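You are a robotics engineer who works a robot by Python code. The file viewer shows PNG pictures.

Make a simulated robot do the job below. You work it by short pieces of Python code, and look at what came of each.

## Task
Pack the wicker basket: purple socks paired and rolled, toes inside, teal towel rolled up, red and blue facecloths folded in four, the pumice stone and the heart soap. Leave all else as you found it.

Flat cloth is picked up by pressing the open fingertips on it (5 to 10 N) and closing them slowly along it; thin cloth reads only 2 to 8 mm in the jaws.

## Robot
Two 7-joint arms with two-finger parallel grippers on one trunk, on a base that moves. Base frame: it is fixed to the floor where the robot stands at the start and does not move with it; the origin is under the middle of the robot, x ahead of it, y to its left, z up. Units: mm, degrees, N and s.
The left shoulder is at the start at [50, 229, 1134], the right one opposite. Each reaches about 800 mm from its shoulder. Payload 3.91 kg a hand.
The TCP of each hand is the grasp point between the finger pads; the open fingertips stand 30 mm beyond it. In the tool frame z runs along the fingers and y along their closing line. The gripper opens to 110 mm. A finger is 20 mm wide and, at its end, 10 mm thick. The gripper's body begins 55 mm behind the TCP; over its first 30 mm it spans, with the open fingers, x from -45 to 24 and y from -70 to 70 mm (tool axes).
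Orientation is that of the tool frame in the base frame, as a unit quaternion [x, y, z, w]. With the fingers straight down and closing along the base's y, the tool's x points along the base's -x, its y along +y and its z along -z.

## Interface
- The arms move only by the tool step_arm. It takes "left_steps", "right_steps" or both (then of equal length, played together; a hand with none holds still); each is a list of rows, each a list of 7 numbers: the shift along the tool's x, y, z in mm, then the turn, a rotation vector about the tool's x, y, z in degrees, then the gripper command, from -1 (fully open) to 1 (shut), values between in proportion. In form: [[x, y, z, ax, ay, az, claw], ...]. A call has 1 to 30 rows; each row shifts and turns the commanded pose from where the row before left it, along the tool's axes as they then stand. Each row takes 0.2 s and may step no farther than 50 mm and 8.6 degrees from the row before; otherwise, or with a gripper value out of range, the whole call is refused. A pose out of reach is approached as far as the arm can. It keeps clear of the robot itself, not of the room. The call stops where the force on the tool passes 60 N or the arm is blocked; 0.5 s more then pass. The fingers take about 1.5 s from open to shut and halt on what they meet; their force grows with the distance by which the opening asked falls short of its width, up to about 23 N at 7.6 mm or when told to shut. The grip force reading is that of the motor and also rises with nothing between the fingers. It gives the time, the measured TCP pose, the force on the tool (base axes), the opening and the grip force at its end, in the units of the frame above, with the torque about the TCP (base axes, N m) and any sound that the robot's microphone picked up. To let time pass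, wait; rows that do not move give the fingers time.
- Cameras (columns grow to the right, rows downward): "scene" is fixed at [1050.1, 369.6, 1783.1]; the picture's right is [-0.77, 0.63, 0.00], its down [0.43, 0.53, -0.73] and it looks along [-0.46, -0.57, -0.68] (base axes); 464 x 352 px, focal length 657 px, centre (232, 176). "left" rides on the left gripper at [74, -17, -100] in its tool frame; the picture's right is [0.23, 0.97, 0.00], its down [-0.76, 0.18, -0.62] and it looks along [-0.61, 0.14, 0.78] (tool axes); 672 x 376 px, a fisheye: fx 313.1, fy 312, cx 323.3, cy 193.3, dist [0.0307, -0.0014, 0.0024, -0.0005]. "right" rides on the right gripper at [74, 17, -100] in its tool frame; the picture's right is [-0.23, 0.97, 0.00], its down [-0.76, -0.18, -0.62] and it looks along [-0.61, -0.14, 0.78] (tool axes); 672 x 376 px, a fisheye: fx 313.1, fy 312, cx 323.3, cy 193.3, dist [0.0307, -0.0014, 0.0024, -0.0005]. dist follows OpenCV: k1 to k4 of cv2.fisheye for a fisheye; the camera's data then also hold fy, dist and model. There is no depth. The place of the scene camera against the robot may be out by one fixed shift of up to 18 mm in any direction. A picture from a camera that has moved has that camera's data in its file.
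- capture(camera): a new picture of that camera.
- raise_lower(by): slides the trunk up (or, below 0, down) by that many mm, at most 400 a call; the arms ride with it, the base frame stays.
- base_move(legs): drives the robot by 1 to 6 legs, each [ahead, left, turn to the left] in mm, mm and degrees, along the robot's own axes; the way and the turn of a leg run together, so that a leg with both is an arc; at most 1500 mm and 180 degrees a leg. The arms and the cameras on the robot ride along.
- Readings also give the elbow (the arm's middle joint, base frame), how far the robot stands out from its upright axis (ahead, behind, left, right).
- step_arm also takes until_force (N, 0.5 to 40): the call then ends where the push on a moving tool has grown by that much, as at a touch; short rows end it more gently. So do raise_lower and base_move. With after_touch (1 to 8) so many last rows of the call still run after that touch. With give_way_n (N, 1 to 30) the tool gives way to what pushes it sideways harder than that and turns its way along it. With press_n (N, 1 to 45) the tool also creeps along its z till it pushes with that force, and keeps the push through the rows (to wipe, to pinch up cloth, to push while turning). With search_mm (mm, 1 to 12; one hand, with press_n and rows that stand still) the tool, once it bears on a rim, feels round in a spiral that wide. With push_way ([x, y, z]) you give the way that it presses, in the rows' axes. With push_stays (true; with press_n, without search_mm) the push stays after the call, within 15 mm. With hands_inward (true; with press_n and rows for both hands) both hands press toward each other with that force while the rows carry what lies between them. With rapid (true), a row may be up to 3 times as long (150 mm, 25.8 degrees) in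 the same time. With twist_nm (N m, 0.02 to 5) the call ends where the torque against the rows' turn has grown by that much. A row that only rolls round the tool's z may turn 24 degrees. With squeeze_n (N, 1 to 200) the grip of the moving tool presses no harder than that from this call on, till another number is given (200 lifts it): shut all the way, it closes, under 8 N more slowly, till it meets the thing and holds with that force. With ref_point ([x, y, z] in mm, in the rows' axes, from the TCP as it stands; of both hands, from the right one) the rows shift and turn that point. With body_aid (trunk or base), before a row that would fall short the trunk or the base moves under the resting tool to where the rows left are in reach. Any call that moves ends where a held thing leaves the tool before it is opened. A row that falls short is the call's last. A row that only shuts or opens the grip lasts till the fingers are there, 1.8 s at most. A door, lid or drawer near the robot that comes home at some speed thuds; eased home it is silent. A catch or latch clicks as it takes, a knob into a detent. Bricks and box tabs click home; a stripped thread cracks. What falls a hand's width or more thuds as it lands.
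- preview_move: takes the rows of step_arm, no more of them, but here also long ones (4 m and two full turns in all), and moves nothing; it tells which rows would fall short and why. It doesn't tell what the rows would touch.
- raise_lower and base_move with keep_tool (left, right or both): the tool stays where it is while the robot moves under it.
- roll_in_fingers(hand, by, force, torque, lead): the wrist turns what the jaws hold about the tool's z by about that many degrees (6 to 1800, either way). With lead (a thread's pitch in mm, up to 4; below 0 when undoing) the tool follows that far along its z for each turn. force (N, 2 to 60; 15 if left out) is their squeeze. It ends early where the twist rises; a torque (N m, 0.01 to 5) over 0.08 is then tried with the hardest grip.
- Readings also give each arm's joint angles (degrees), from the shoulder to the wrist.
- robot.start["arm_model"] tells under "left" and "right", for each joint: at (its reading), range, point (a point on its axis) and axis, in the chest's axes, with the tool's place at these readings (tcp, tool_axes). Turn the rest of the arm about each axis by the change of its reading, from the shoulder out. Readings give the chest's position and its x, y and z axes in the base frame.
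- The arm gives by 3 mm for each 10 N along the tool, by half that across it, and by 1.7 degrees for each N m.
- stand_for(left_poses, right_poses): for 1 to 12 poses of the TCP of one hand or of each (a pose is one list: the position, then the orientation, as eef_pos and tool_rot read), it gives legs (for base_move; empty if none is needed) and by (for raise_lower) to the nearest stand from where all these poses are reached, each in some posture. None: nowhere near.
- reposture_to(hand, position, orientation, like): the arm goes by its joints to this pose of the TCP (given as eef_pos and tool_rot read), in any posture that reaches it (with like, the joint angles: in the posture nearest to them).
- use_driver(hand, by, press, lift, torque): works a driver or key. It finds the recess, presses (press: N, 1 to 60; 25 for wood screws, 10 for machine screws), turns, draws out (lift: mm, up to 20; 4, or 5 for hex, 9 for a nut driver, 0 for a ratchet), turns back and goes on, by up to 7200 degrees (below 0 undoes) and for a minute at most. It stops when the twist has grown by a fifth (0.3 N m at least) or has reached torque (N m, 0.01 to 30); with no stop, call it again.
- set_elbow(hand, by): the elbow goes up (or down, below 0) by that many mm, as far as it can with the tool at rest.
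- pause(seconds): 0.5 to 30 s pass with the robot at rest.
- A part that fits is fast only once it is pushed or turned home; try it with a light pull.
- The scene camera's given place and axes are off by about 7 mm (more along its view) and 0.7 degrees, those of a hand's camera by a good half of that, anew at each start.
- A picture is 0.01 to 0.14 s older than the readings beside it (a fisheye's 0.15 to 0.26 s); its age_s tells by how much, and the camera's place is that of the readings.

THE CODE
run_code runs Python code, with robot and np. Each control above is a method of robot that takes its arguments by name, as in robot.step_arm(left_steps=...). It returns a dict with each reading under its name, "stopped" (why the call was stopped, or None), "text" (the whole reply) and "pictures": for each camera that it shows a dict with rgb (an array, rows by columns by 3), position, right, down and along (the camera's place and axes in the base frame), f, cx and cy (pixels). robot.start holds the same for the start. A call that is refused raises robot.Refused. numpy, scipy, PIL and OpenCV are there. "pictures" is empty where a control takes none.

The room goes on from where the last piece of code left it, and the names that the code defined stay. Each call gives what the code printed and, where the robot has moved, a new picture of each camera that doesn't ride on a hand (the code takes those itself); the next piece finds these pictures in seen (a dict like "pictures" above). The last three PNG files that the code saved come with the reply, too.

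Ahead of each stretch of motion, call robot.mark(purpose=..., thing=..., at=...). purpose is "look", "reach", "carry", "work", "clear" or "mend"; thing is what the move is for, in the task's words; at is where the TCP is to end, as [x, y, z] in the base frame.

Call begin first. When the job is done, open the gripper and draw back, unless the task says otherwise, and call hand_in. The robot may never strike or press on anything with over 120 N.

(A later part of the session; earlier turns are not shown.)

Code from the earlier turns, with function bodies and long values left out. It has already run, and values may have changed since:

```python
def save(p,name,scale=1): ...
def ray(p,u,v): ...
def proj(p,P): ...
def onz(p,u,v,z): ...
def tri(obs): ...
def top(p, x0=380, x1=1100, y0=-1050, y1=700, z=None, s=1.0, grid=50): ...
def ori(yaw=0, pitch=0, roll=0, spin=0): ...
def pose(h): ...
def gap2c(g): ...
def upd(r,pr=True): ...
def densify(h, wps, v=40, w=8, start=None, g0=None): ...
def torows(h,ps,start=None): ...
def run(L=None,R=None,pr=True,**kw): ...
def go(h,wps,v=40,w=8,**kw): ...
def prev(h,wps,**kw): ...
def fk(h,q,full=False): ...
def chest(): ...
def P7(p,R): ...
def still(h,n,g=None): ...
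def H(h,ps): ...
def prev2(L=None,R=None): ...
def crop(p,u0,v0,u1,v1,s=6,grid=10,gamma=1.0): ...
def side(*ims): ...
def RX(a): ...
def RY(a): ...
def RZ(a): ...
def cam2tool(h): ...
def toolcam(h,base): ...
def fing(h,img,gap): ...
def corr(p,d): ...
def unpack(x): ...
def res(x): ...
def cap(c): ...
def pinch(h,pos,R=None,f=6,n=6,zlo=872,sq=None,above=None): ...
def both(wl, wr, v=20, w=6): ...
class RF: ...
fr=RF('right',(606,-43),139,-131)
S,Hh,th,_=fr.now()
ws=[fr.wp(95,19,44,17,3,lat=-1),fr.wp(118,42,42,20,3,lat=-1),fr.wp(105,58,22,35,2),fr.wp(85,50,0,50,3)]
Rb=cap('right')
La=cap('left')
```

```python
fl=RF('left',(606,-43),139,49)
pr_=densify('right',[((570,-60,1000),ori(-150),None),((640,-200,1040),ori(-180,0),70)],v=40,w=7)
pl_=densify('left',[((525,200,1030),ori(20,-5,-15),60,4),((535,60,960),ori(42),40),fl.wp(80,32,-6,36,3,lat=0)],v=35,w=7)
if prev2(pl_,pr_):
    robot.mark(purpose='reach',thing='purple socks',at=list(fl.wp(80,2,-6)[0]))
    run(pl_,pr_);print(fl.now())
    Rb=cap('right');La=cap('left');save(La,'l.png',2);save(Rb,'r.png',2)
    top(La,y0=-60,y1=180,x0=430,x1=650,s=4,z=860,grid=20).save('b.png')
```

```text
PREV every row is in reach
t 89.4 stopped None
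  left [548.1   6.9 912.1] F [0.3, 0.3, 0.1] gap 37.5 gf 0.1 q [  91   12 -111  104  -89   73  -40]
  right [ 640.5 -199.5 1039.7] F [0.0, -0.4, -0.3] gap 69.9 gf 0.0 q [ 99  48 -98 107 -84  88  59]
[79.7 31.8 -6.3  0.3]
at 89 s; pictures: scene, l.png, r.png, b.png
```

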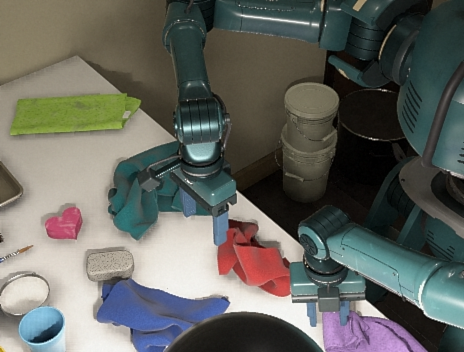

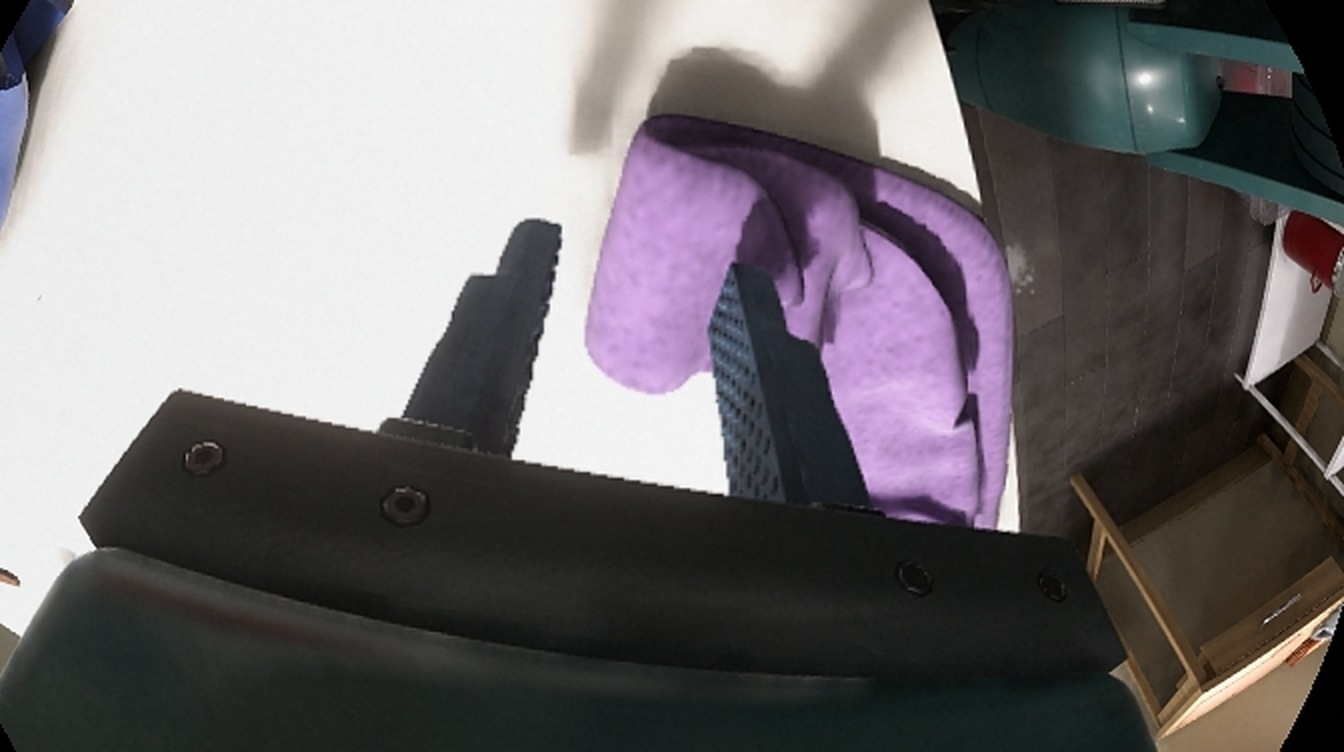

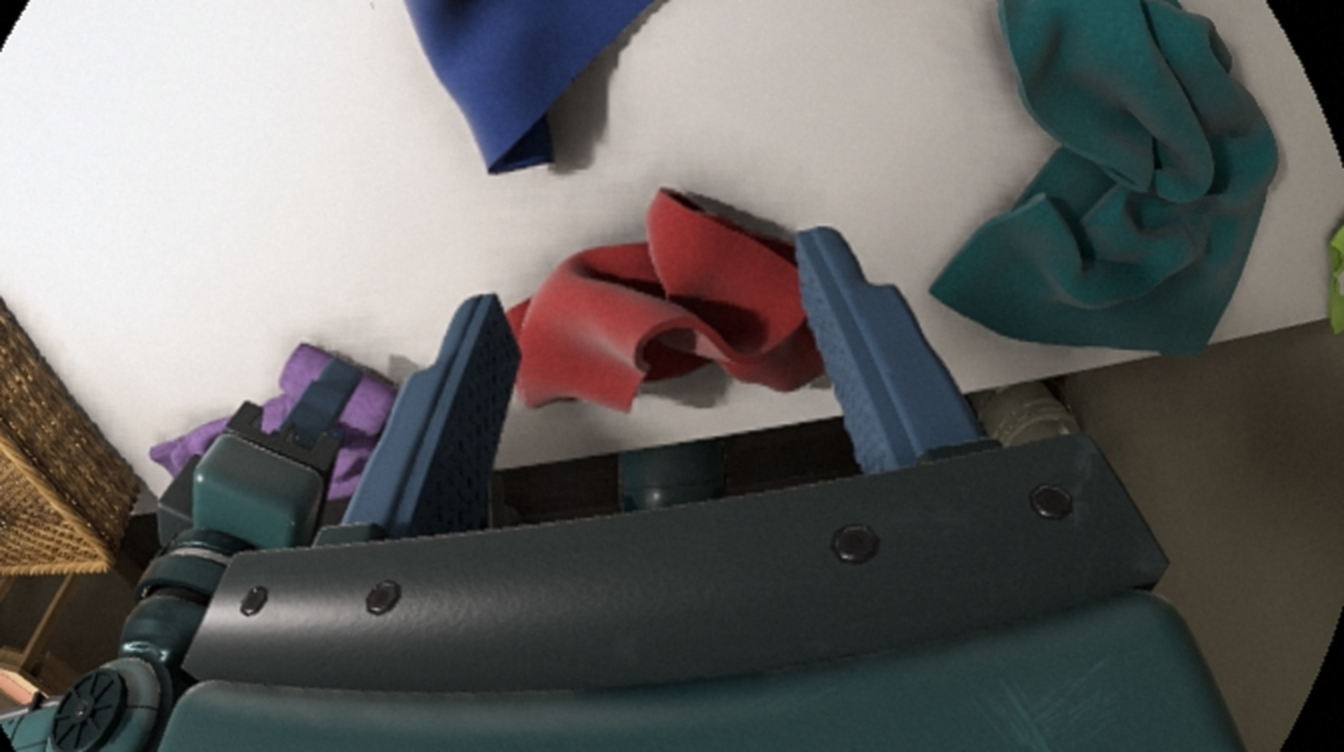

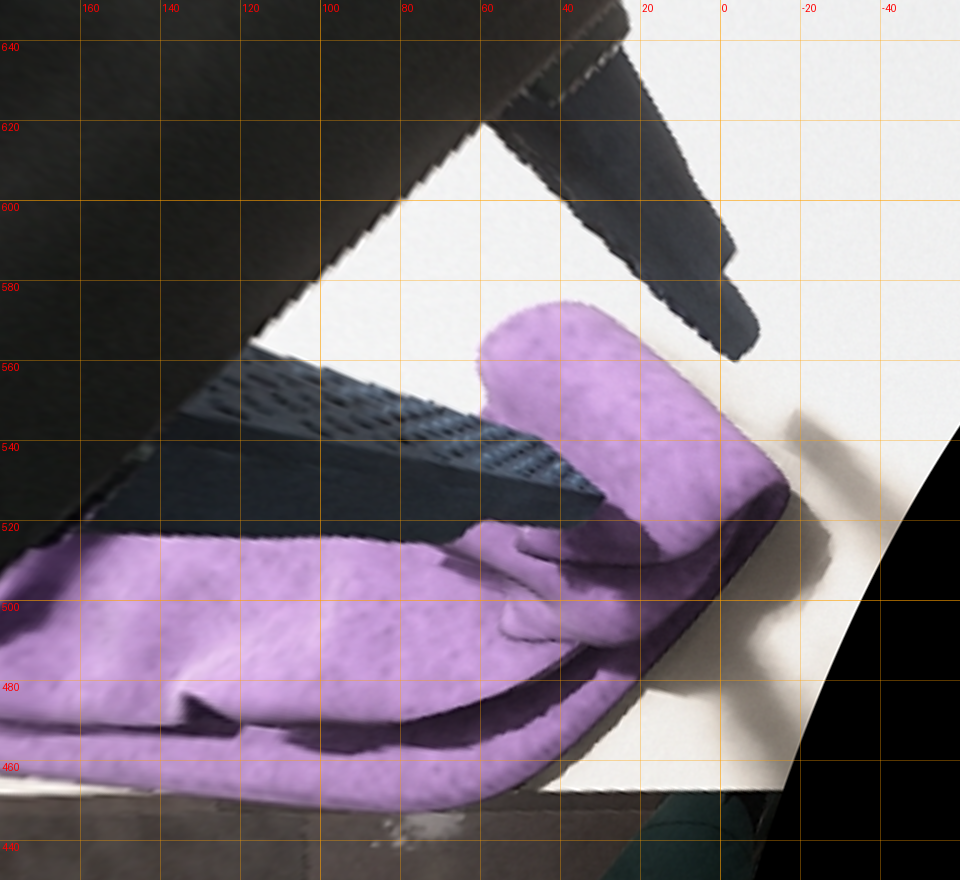

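```python
go('left',[fl.wp(85,18,-6,38,2)],v=15,pr=False)
go('left',[fl.wp(85,-6,-6,38)],v=5,until_force=3);print(fl.now())
S,Hh,th,_=fl.now()
La=cap('left')
robot.mark(purpose='work',thing='purple socks',at=[520,45,935])
r=go('left',[fl.wp(S+12,Hh-0.5,-6,0,6),(None,None,0,3)],press_n=5,squeeze_n=12);print(fl.now())
Lb=cap('left')
def wpt(h,xy,Hh,ang,th,yaw0,g=None,n=1):
    return RF(h,xy,ang,ang+yaw0).wp(0,Hh,th,g,n)
p0=pose('left')[0]
go('left',[wpt('left',(531,24),25,135,3,-90,0,3),wpt('left',(516,46),48,116,18,-90,0,3)],v=10)
Lc=cap('left');side(*[crop(x,230,30,480,260,2,20) for x in (La,Lb,Lc)]).save('a.png')
crop(seen['scene'],300,270,464,352,6,20).save('b.png')
```

```text
t 91.7 stopped stopped in row 5 (left hand): the force on the tool changed by as much as was asked; the commanded pose now lies on the row's line, as far along as the tool got
  left [545.   10.5 885.7] F [0.0, 0.5, 3.1] gap 37.5 gf 0.4 q [  89   12 -114  103  -92   71  -40]
  right [ 640.4 -199.8 1039.6] F [0.2, -0.3, -0.2] gap 69.9 gf 0.1 q [ 99  48 -98 107 -84  88  59]
[84.2  5.4 -5.9 -0.4]
t 94.2 stopped None
  left [535.2  17.9 886.7] F [0.1, 0.3, 5.6] gap 6.4 gf 12.4 q [  89   13 -114  106  -93   71  -38]
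  right [ 640.4 -199.8 1039.7] F [0.2, -0.4, -0.3] gap 69.9 gf 0.1 q [ 99  48 -98 107 -84  88  59]
[96.4  6.4 -5.8  0.3]
t 96.3 stopped None
  left [512.4  54.  925.8] F [0.1, 0.2, -0.1] gap 6.0 gf 11.2 q [  94   34 -117  132 -117   55  -49]
  right [ 640.7 -199.9 1039.6] F [0.4, -0.4, -0.4] gap 69.9 gf 0.0 q [ 99  48 -98 107 -84  88  59]
at 96 s; pictures: scene, a.png, b.png
```

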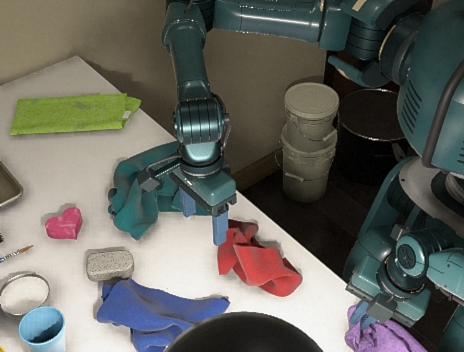

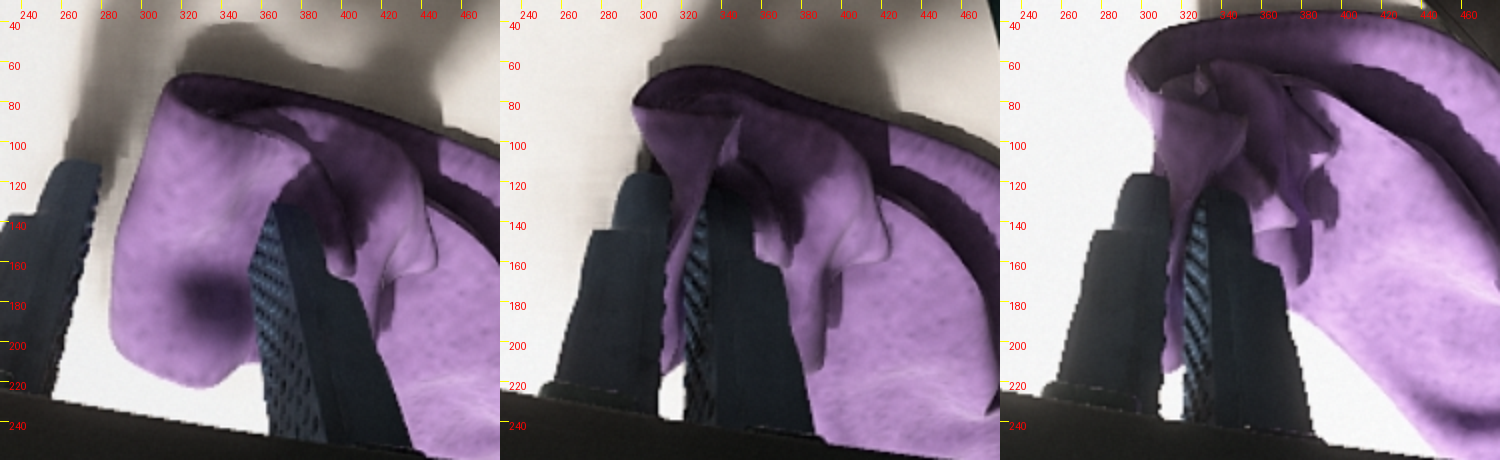

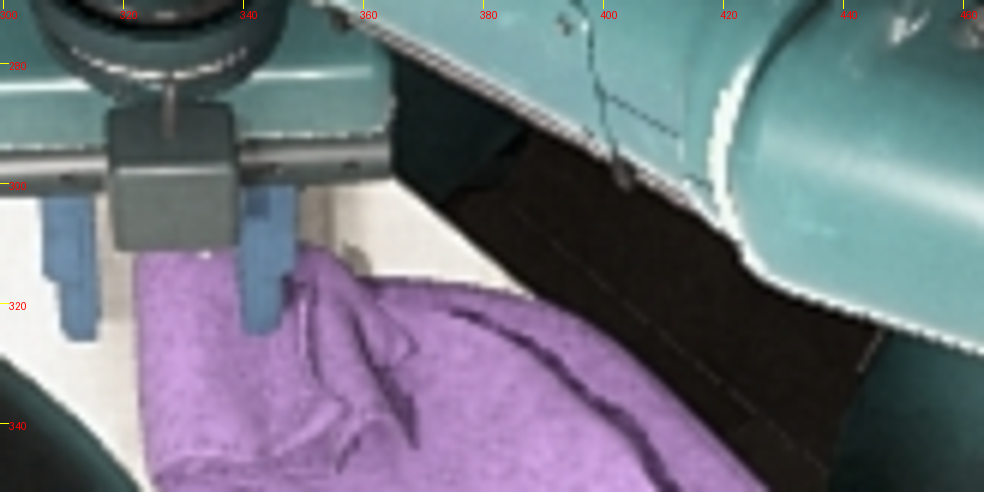

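```python
ps=densify('left',[wpt('left',(506,74),46,100,32,-90,0,3),wpt('left',(502,90),26,93,45,-90,0,3)],v=10,w=6)
if prev2(ps):
    robot.mark(purpose='work',thing='purple socks',at=list(ps[-1][0]))
    run(ps)
    Lc=cap('left');side(crop(Lc,230,10,480,260,3,20),crop(cap('scene'),330,270,464,352,6,20)).save('a.png')
```

```text
PREV every row is in reach
t 101.1 stopped None
  left [500.2 111.7 897.7] F [-0.1, 0.1, 0.4] gap 6.0 gf 10.7 q [  90   59 -131  128  -92   16 -123]
  right [ 640.6 -199.8 1039.8] F [0.1, -0.5, 0.0] gap 69.9 gf 0.0 q [ 99  48 -98 107 -84  88  59]
at 101 s; pictures: scene, a.png
```

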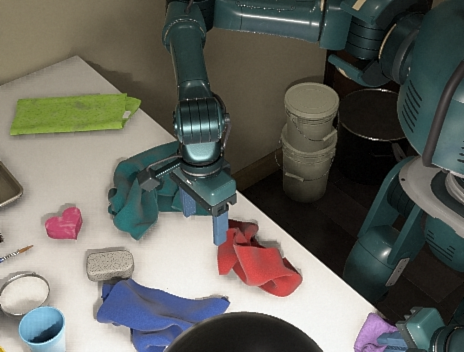

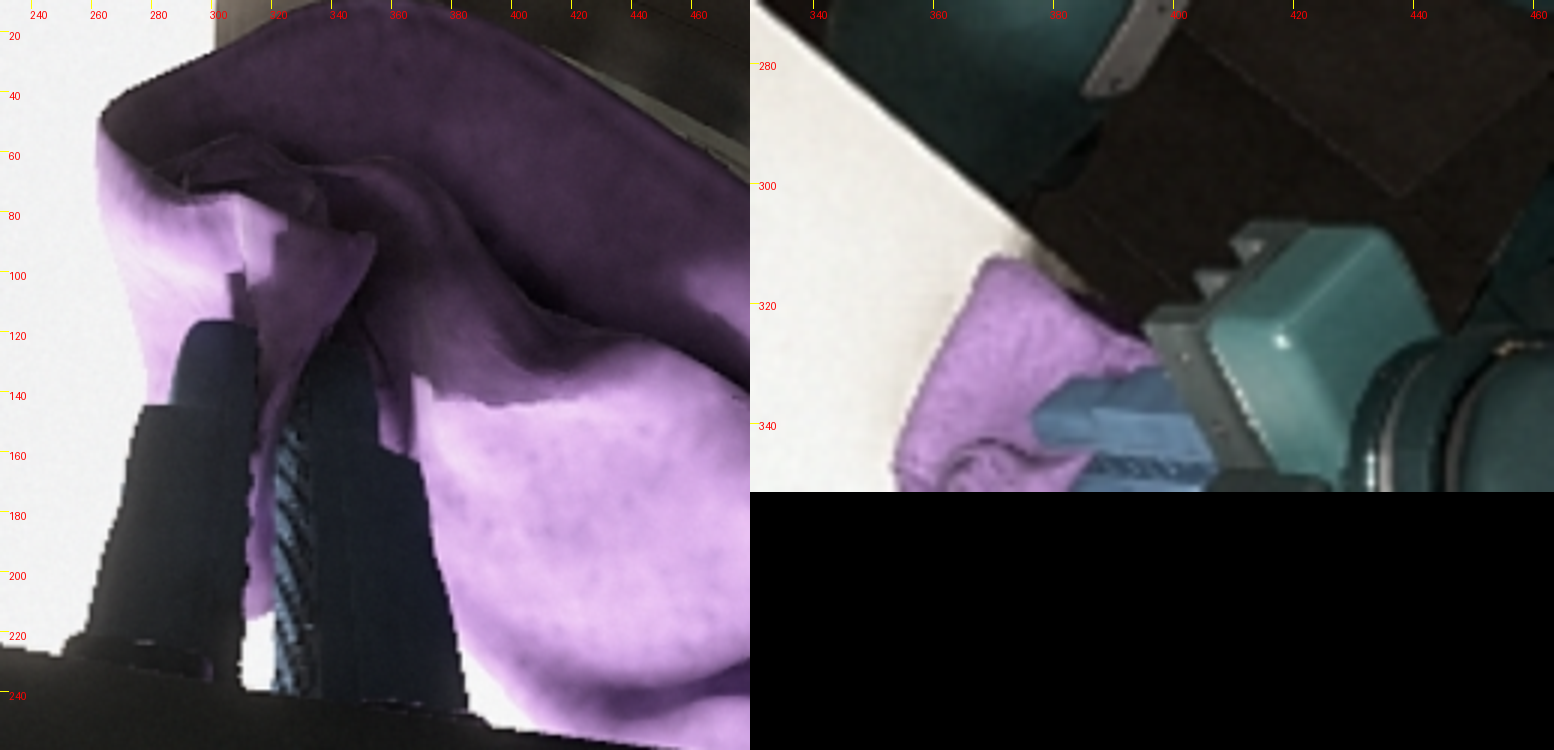

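```python
ps=densify('left',[wpt('left',(502,91),28,93,44,-90,17,3),wpt('left',(501,114),52,93,42,-90,20,3),wpt('left',(503,100),68,93,20,-90,40,3),wpt('left',(505,75),55,95,0,-90,60,3)],v=15,w=7)
if prev2(ps):
    robot.mark(purpose='clear',thing='purple socks',at=list(ps[-1][0]))
    run(ps)
    Lc=cap('left');side(crop(Lc,200,10,500,260,3,20),crop(cap('scene'),330,270,464,352,5,20)).save('a.png')
    top(Lc,y0=-10,y1=260,x0=420,x1=600,s=4,z=865,grid=20).save('b.png')
```

```text
PREV every row is in reach
t 104.1 stopped None
  left [505.6  75.4 935.5] F [0.3, 0.4, 0.0] gap 60.5 gf 0.1 q [ 100   26 -118  126  -97   66  -75]
  right [ 640.7 -199.7 1039.7] F [0.1, -0.1, -0.2] gap 69.9 gf 0.1 q [ 99  48 -98 107 -84  88  59]
at 104 s; pictures: scene, a.png, b.png
```

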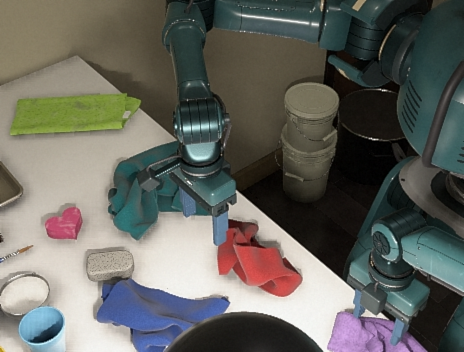

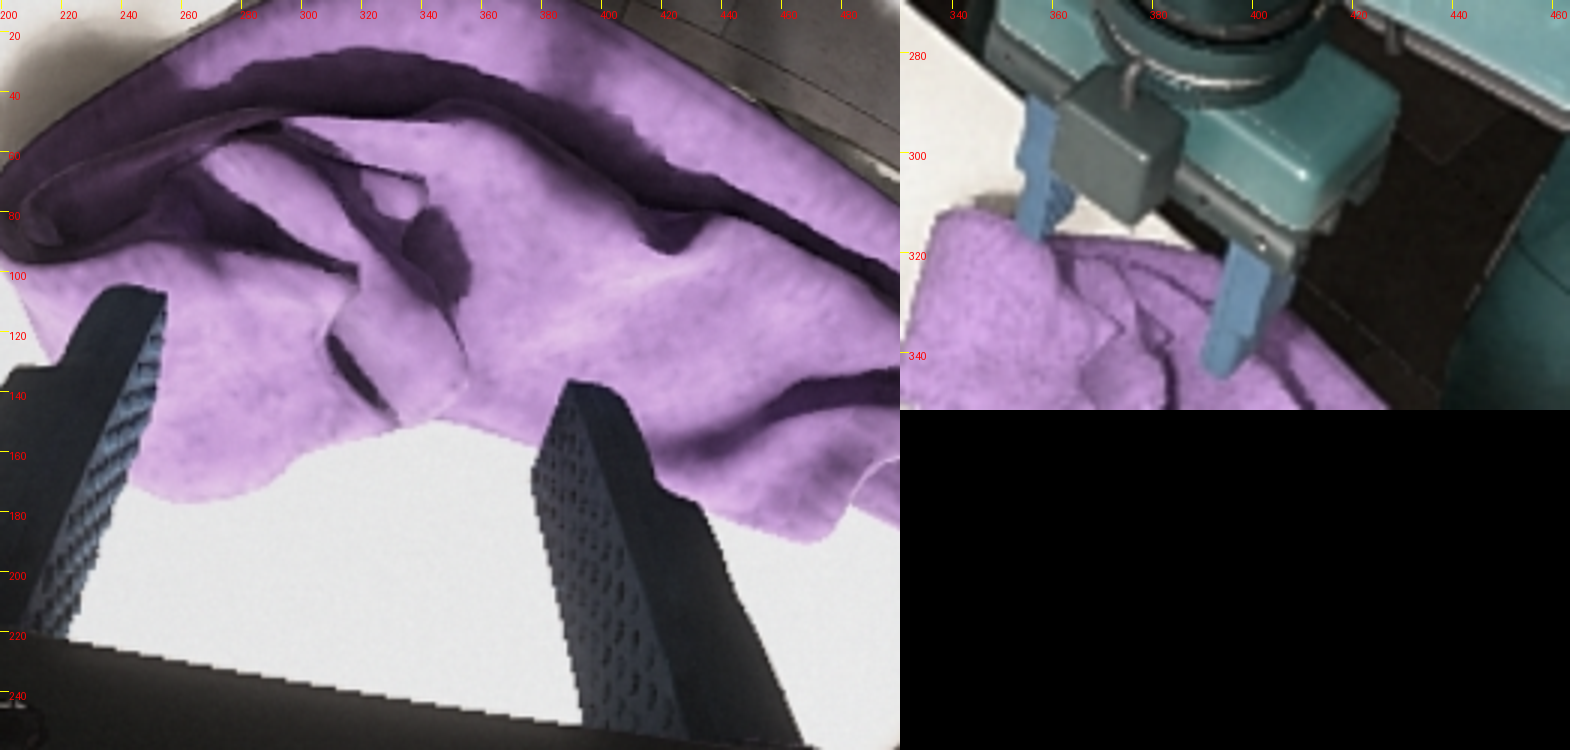

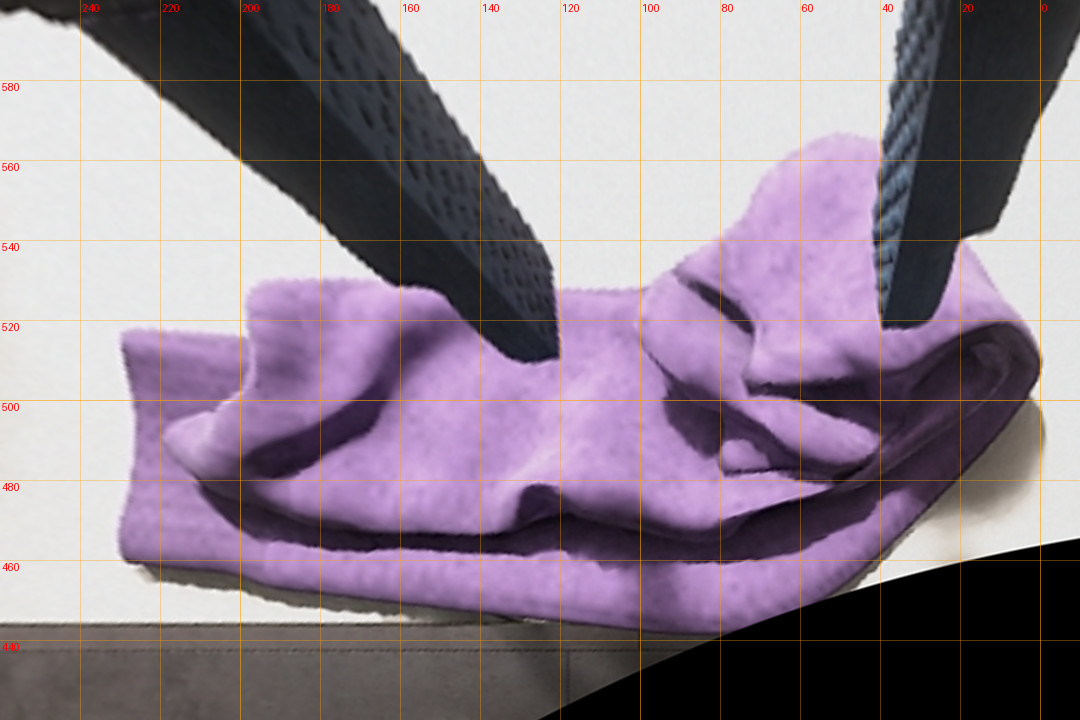

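```python
Lc=cap('left');Sc=cap('scene');Rc=cap('right')
side(crop(Lc,190,20,400,190,5,10,gamma=0.8),crop(Sc,320,300,400,352,7,10)).save('a.png')
crop(Rc,60,150,260,280,6,10,gamma=0.7).save('b.png')
```

```text
at 104 s; pictures: a.png, b.png
```

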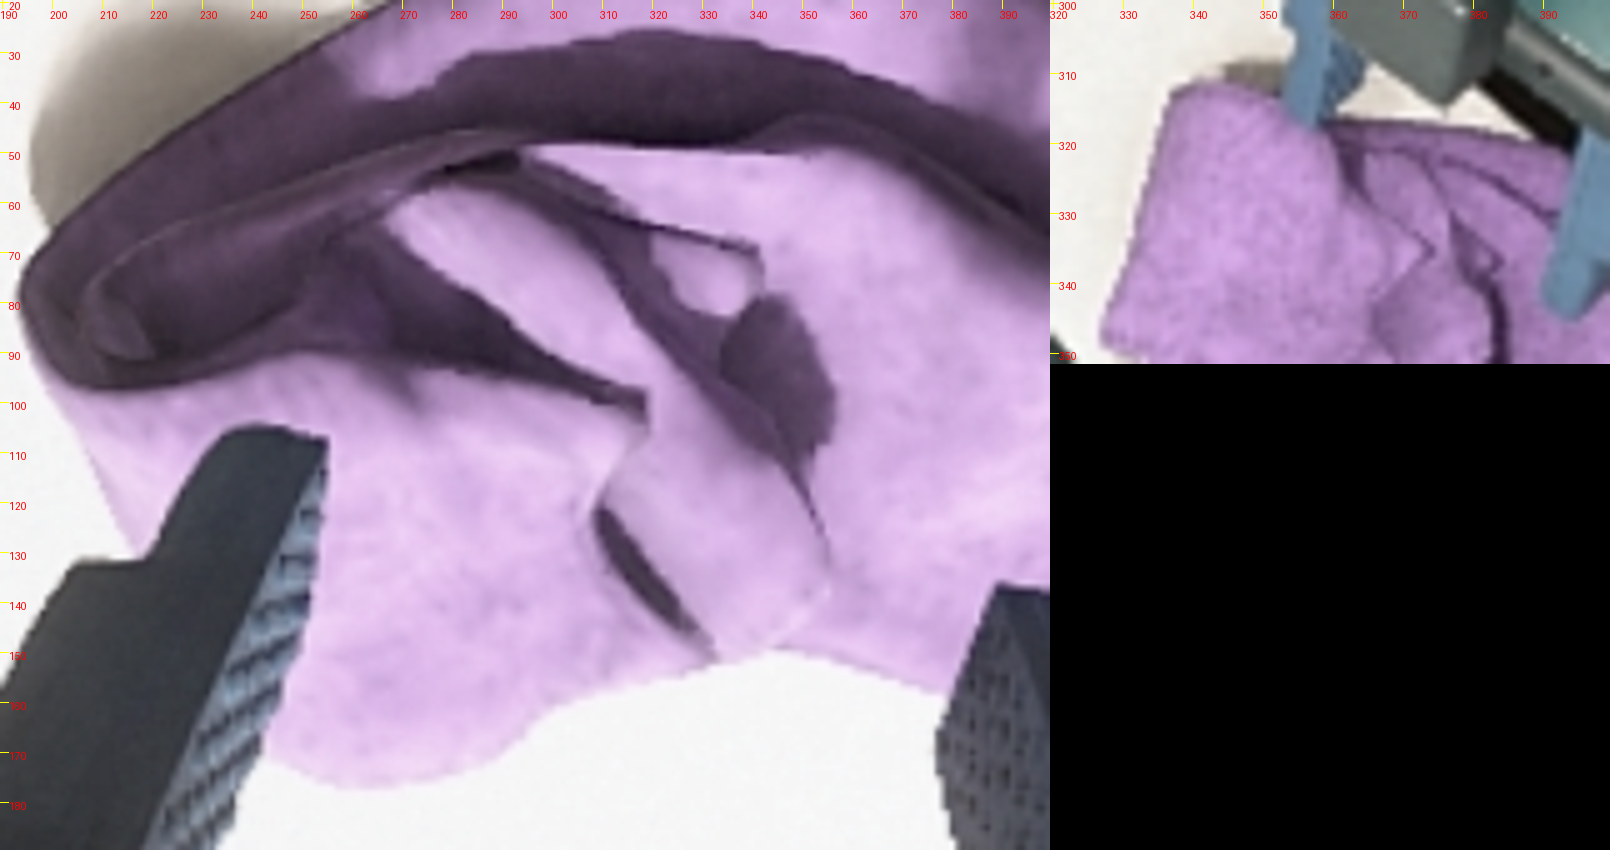

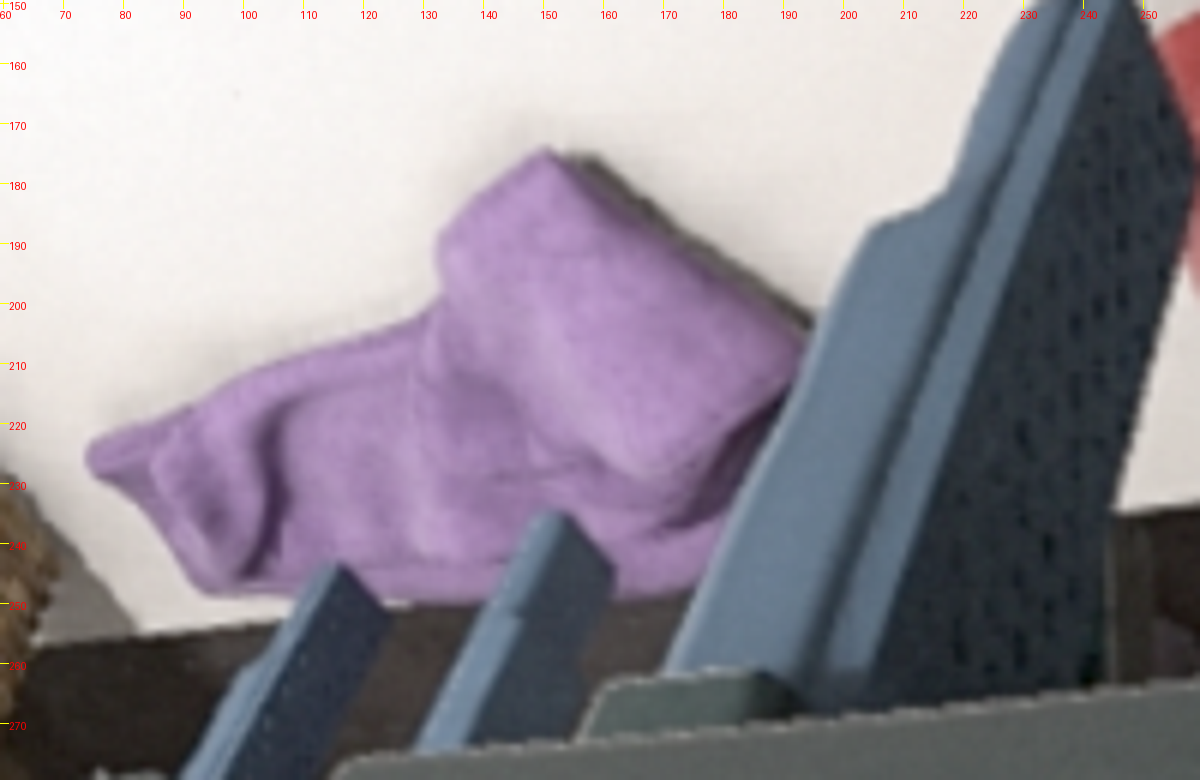

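```python
print(tri([(Lc,319,102),(Sc,374,335)]))
print(tri([(Lc,341,70),(Sc,384,337)]))
print(tri([(Lc,194,80),(Sc,336,313),(Rc,194,208)]))
print(tri([(Lc,245,172),(Sc,326,348),(Rc,150,174)]))
print(tri([(Lc,308,122),(Sc,365,346)]))
print(tri([(Lc,262,176),(Rc,133,190)]))
for z in(862,868,874):print(z,[onz(Lc,u,v,z).round() for u,v in[(355,135),(340,105),(315,78),(333,152)]])
```

```text
(array([502.7,  66.4, 875.1]), [6.9, 6.9])
(array([485.3,  74. , 862.7]), [6.1, 6.1])
(array([514.1,  -6.5, 863.1]), [6.3, 6.9, 1.2])
(array([572.8,  31.3, 859. ]), [10.3, 9.6, 1.2])
(array([521.9,  65.9, 861.9]), [6.4, 6.4])
(array([562.8,  55.5, 870.5]), [2.4, 2.4])
862 [array([518., 101., 862.]), array([503.,  86., 862.]), array([492.,  67., 862.]), array([534.,  93., 862.])]
868 [array([516., 100., 868.]), array([500.,  85., 868.]), array([490.,  67., 868.]), array([531.,  91., 868.])]
874 [array([513.,  98., 874.]), array([498.,  84., 874.]), array([488.,  67., 874.]), array([527.,  90., 874.])]
at 104 s; pictures: none, as the robot has not moved
```

```python
fl=RF('left',(537,21),116,26)
robot.mark(purpose='work',thing='purple socks',at=list(fl.wp(30,7,-3)[0]))
go('left',[fl.wp(38,35,-3,86,3),fl.wp(38,7,-3,86,3)],v=15);print(fl.now())
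La=cap('left')
go('left',[fl.wp(27,7,-3,48,7)]);print(fl.now())
Lb=cap('left');side(*[crop(x,170,30,480,260,2,20,gamma=.8) for x in (La,Lb)]).save('a.png')
crop(cap('scene'),310,280,420,352,8,10).save('b.png')
```

```text
t 105.7 stopped None
  left [520.9  54.2 886.6] F [-0.6, 0.3, -0.3] gap 86.0 gf 0.0 q [  93   18 -120  116  -99   65  -56]
  right [ 640.4 -199.8 1039. ] F [-0.1, -0.3, -0.7] gap 69.9 gf 0.0 q [ 99  48 -98 107 -85  87  59]
[38.5  6.1 -3.1 -0. ]
t 107.4 stopped None
  left [526.   43.4 887.7] F [-0.1, 0.1, 0.2] gap 50.1 gf 0.4 q [  93   17 -119  114  -98   66  -56]
  right [ 640.6 -200.  1040. ] F [0.1, -0.1, -0.1] gap 69.9 gf 0.1 q [ 99  48 -98 107 -84  87  59]
[26.4  7.2 -2.8  0.1]
at 107 s; pictures: scene, a.png, b.png
```

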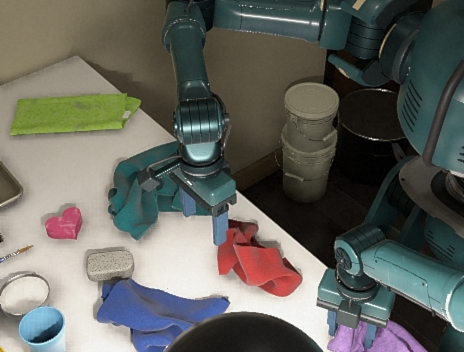

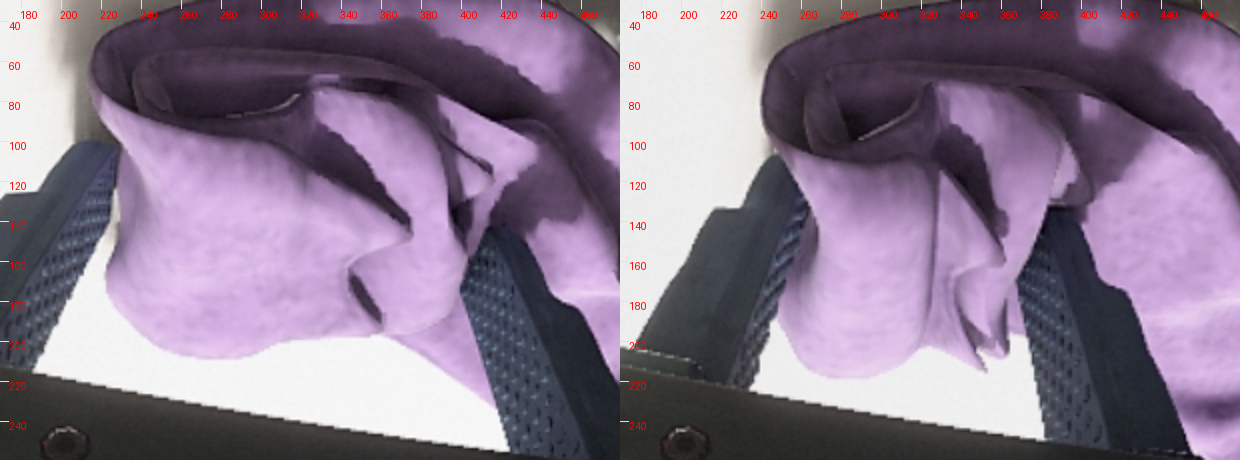

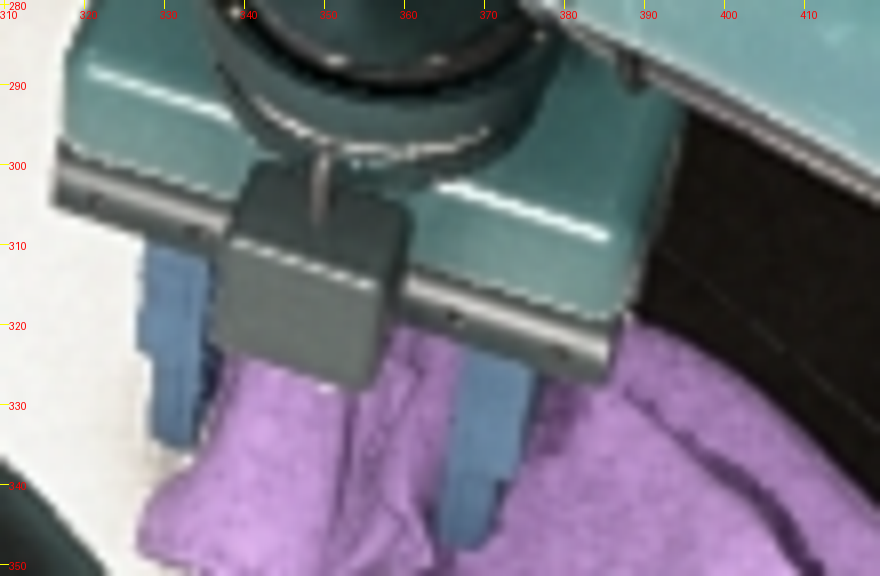

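```python
crop(cap('left'),220,30,440,230,5,20,gamma=.9).save('a.png')
crop(cap('right'),60,150,260,280,6,10,gamma=0.7).save('b.png')
```

```text
at 107 s; pictures: a.png, b.png
```

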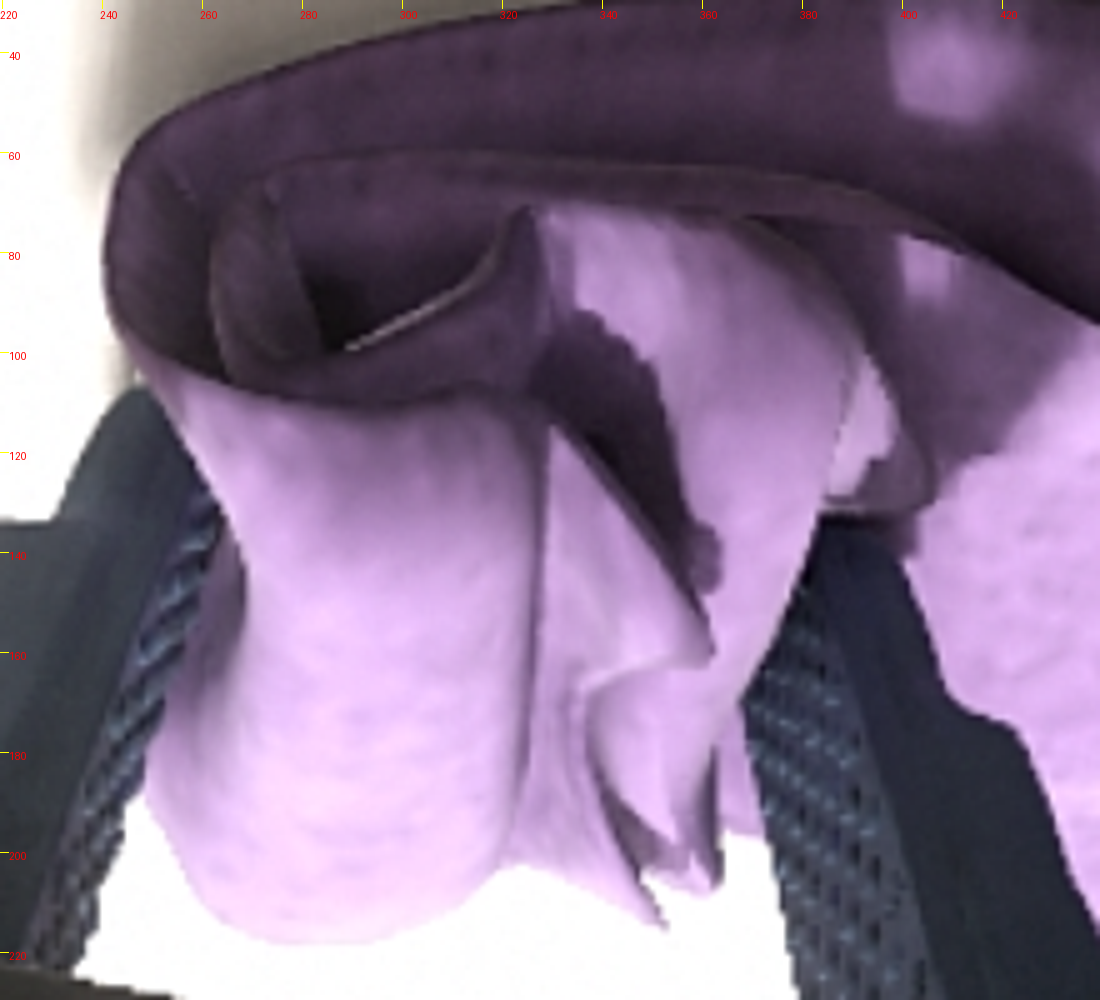

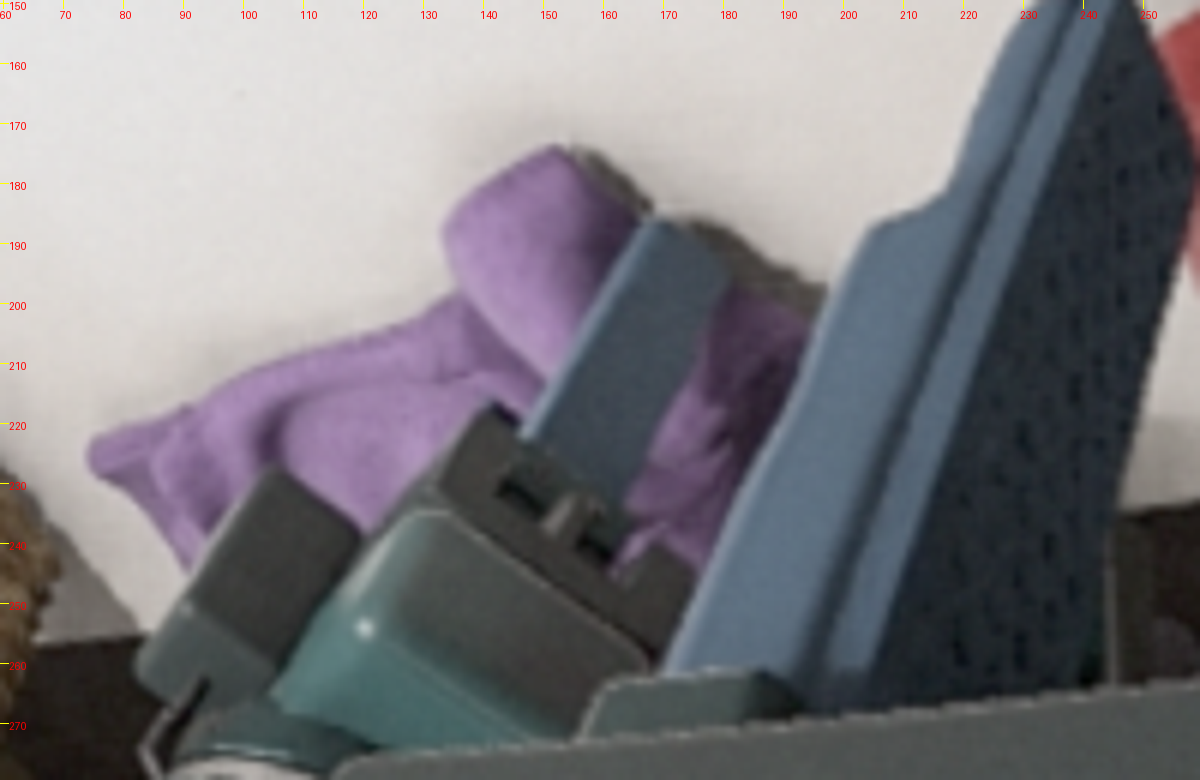

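```python
go('left',[fl.wp(12,7,-3,10,7),(None,None,0,1),(None,None,0,3)],squeeze_n=10);print(fl.now())
La=cap('left')
ps=densify('left',[wpt('left',(529,37),24,114,6,-90,0,2),wpt('left',(518,54),36,106,28,-90,0,3),wpt('left',(510,72),30,99,50,-90,0,3)],v=10,w=7)
if prev2(ps):
    robot.mark(purpose='work',thing='purple socks',at=list(ps[-1][0]))
    run(ps)
Lb=cap('left');side(*[crop(x,220,20,440,240,3,20,gamma=.8) for x in (La,Lb)]).save('a.png')
side(crop(cap('scene'),320,280,420,352,7,10),crop(cap('right'),60,150,260,280,4,10,gamma=0.7)).save('b.png')
```

```text
t 110.5 stopped None
  left [532.   30.1 888.1] F [-0.1, 0.2, 0.3] gap 12.2 gf 8.9 q [  92   14 -118  111  -97   66  -57]
  right [ 640.6 -200.  1040. ] F [0.1, -0.2, 0.0] gap 69.9 gf 0.0 q [ 99  48 -98 107 -84  87  59]
[11.9  7.6 -3.   0.3]
PREV every row is in reach
t 113.4 stopped None
  left [506.2  94.5 899.8] F [-0.1, 0.3, -0.2] gap 11.5 gf 9.4 q [  88   57 -132  129 -120    8  -91]
  right [ 640.5 -200.  1040. ] F [0.1, -0.4, 0.2] gap 69.9 gf 0.0 q [ 99  48 -98 107 -84  88  59]
at 113 s; pictures: scene, a.png, b.png
```

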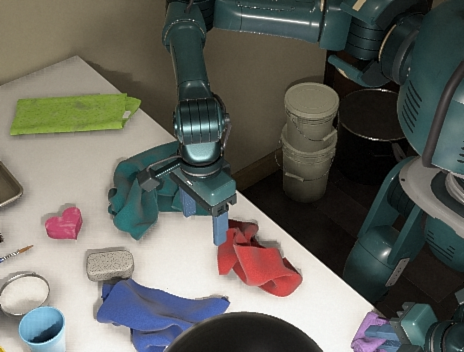

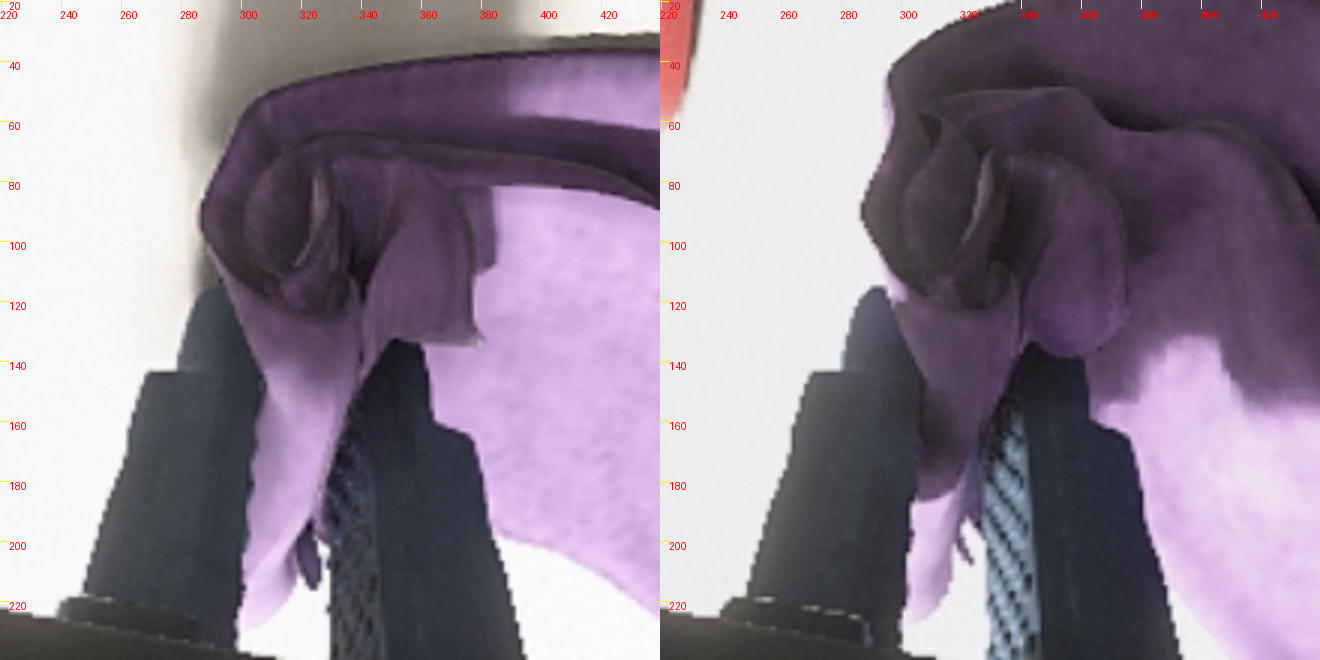

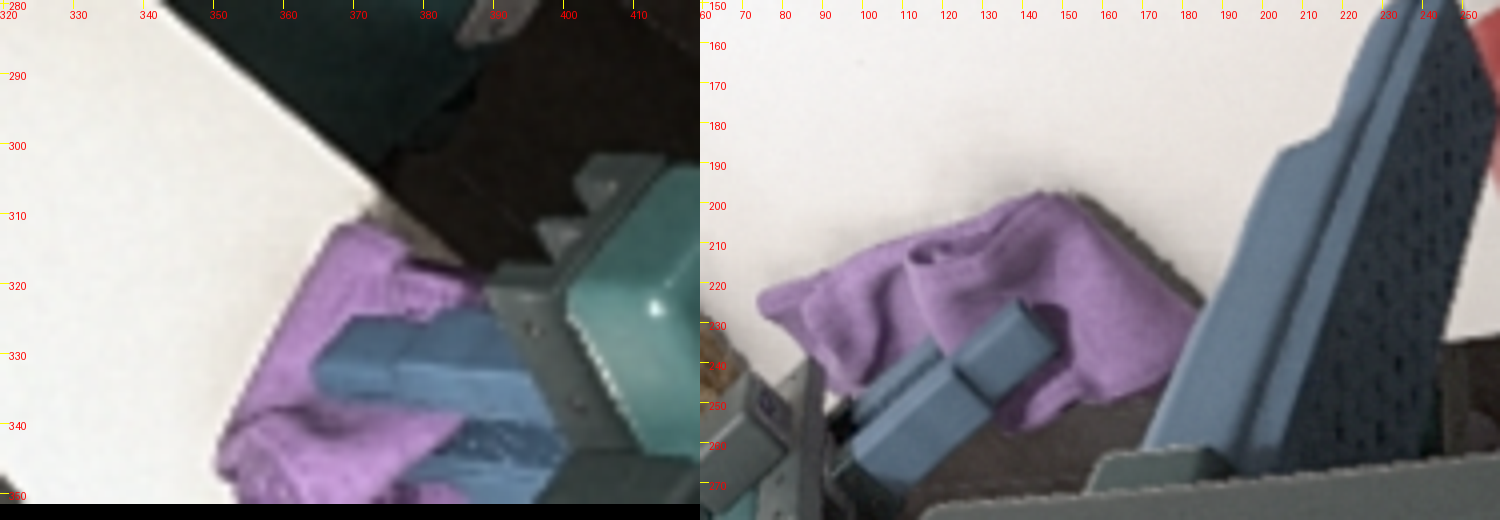

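```python
ps=densify('left',[wpt('left',(528,38),30,106,20,-90,0,3),wpt('left',(552,-14),18,114,-5,-90,0,4),wpt('left',(552,-14),20,114,-5,-90,45,4),wpt('left',(545,10),70,135,0,-90,56,3),wpt('left',(515,130),90,220,0,-90,56),wpt('left',(505,165),60,272,0,-90,56)],v=20,w=8)
if prev2(ps):
    robot.mark(purpose='mend',thing='purple socks',at=list(ps[-1][0]))
    run(ps)
    La=cap('left');save(La,'l.png',2);top(La,y0=-60,y1=300,x0=420,x1=640,s=3.5,z=860,grid=20).save('b.png')
```

```text
PREV every row is in reach
t 121.3 stopped None
  left [505.  165.4 939.7] F [0.0, 0.0, 0.2] gap 55.9 gf 0.1 q [  96   49 -114  134 -101   73   88]
  right [ 640.6 -200.  1040. ] F [0.3, -0.4, 0.0] gap 69.9 gf 0.1 q [ 99  48 -98 107 -84  88  59]
at 121 s; pictures: scene, l.png, b.png
```

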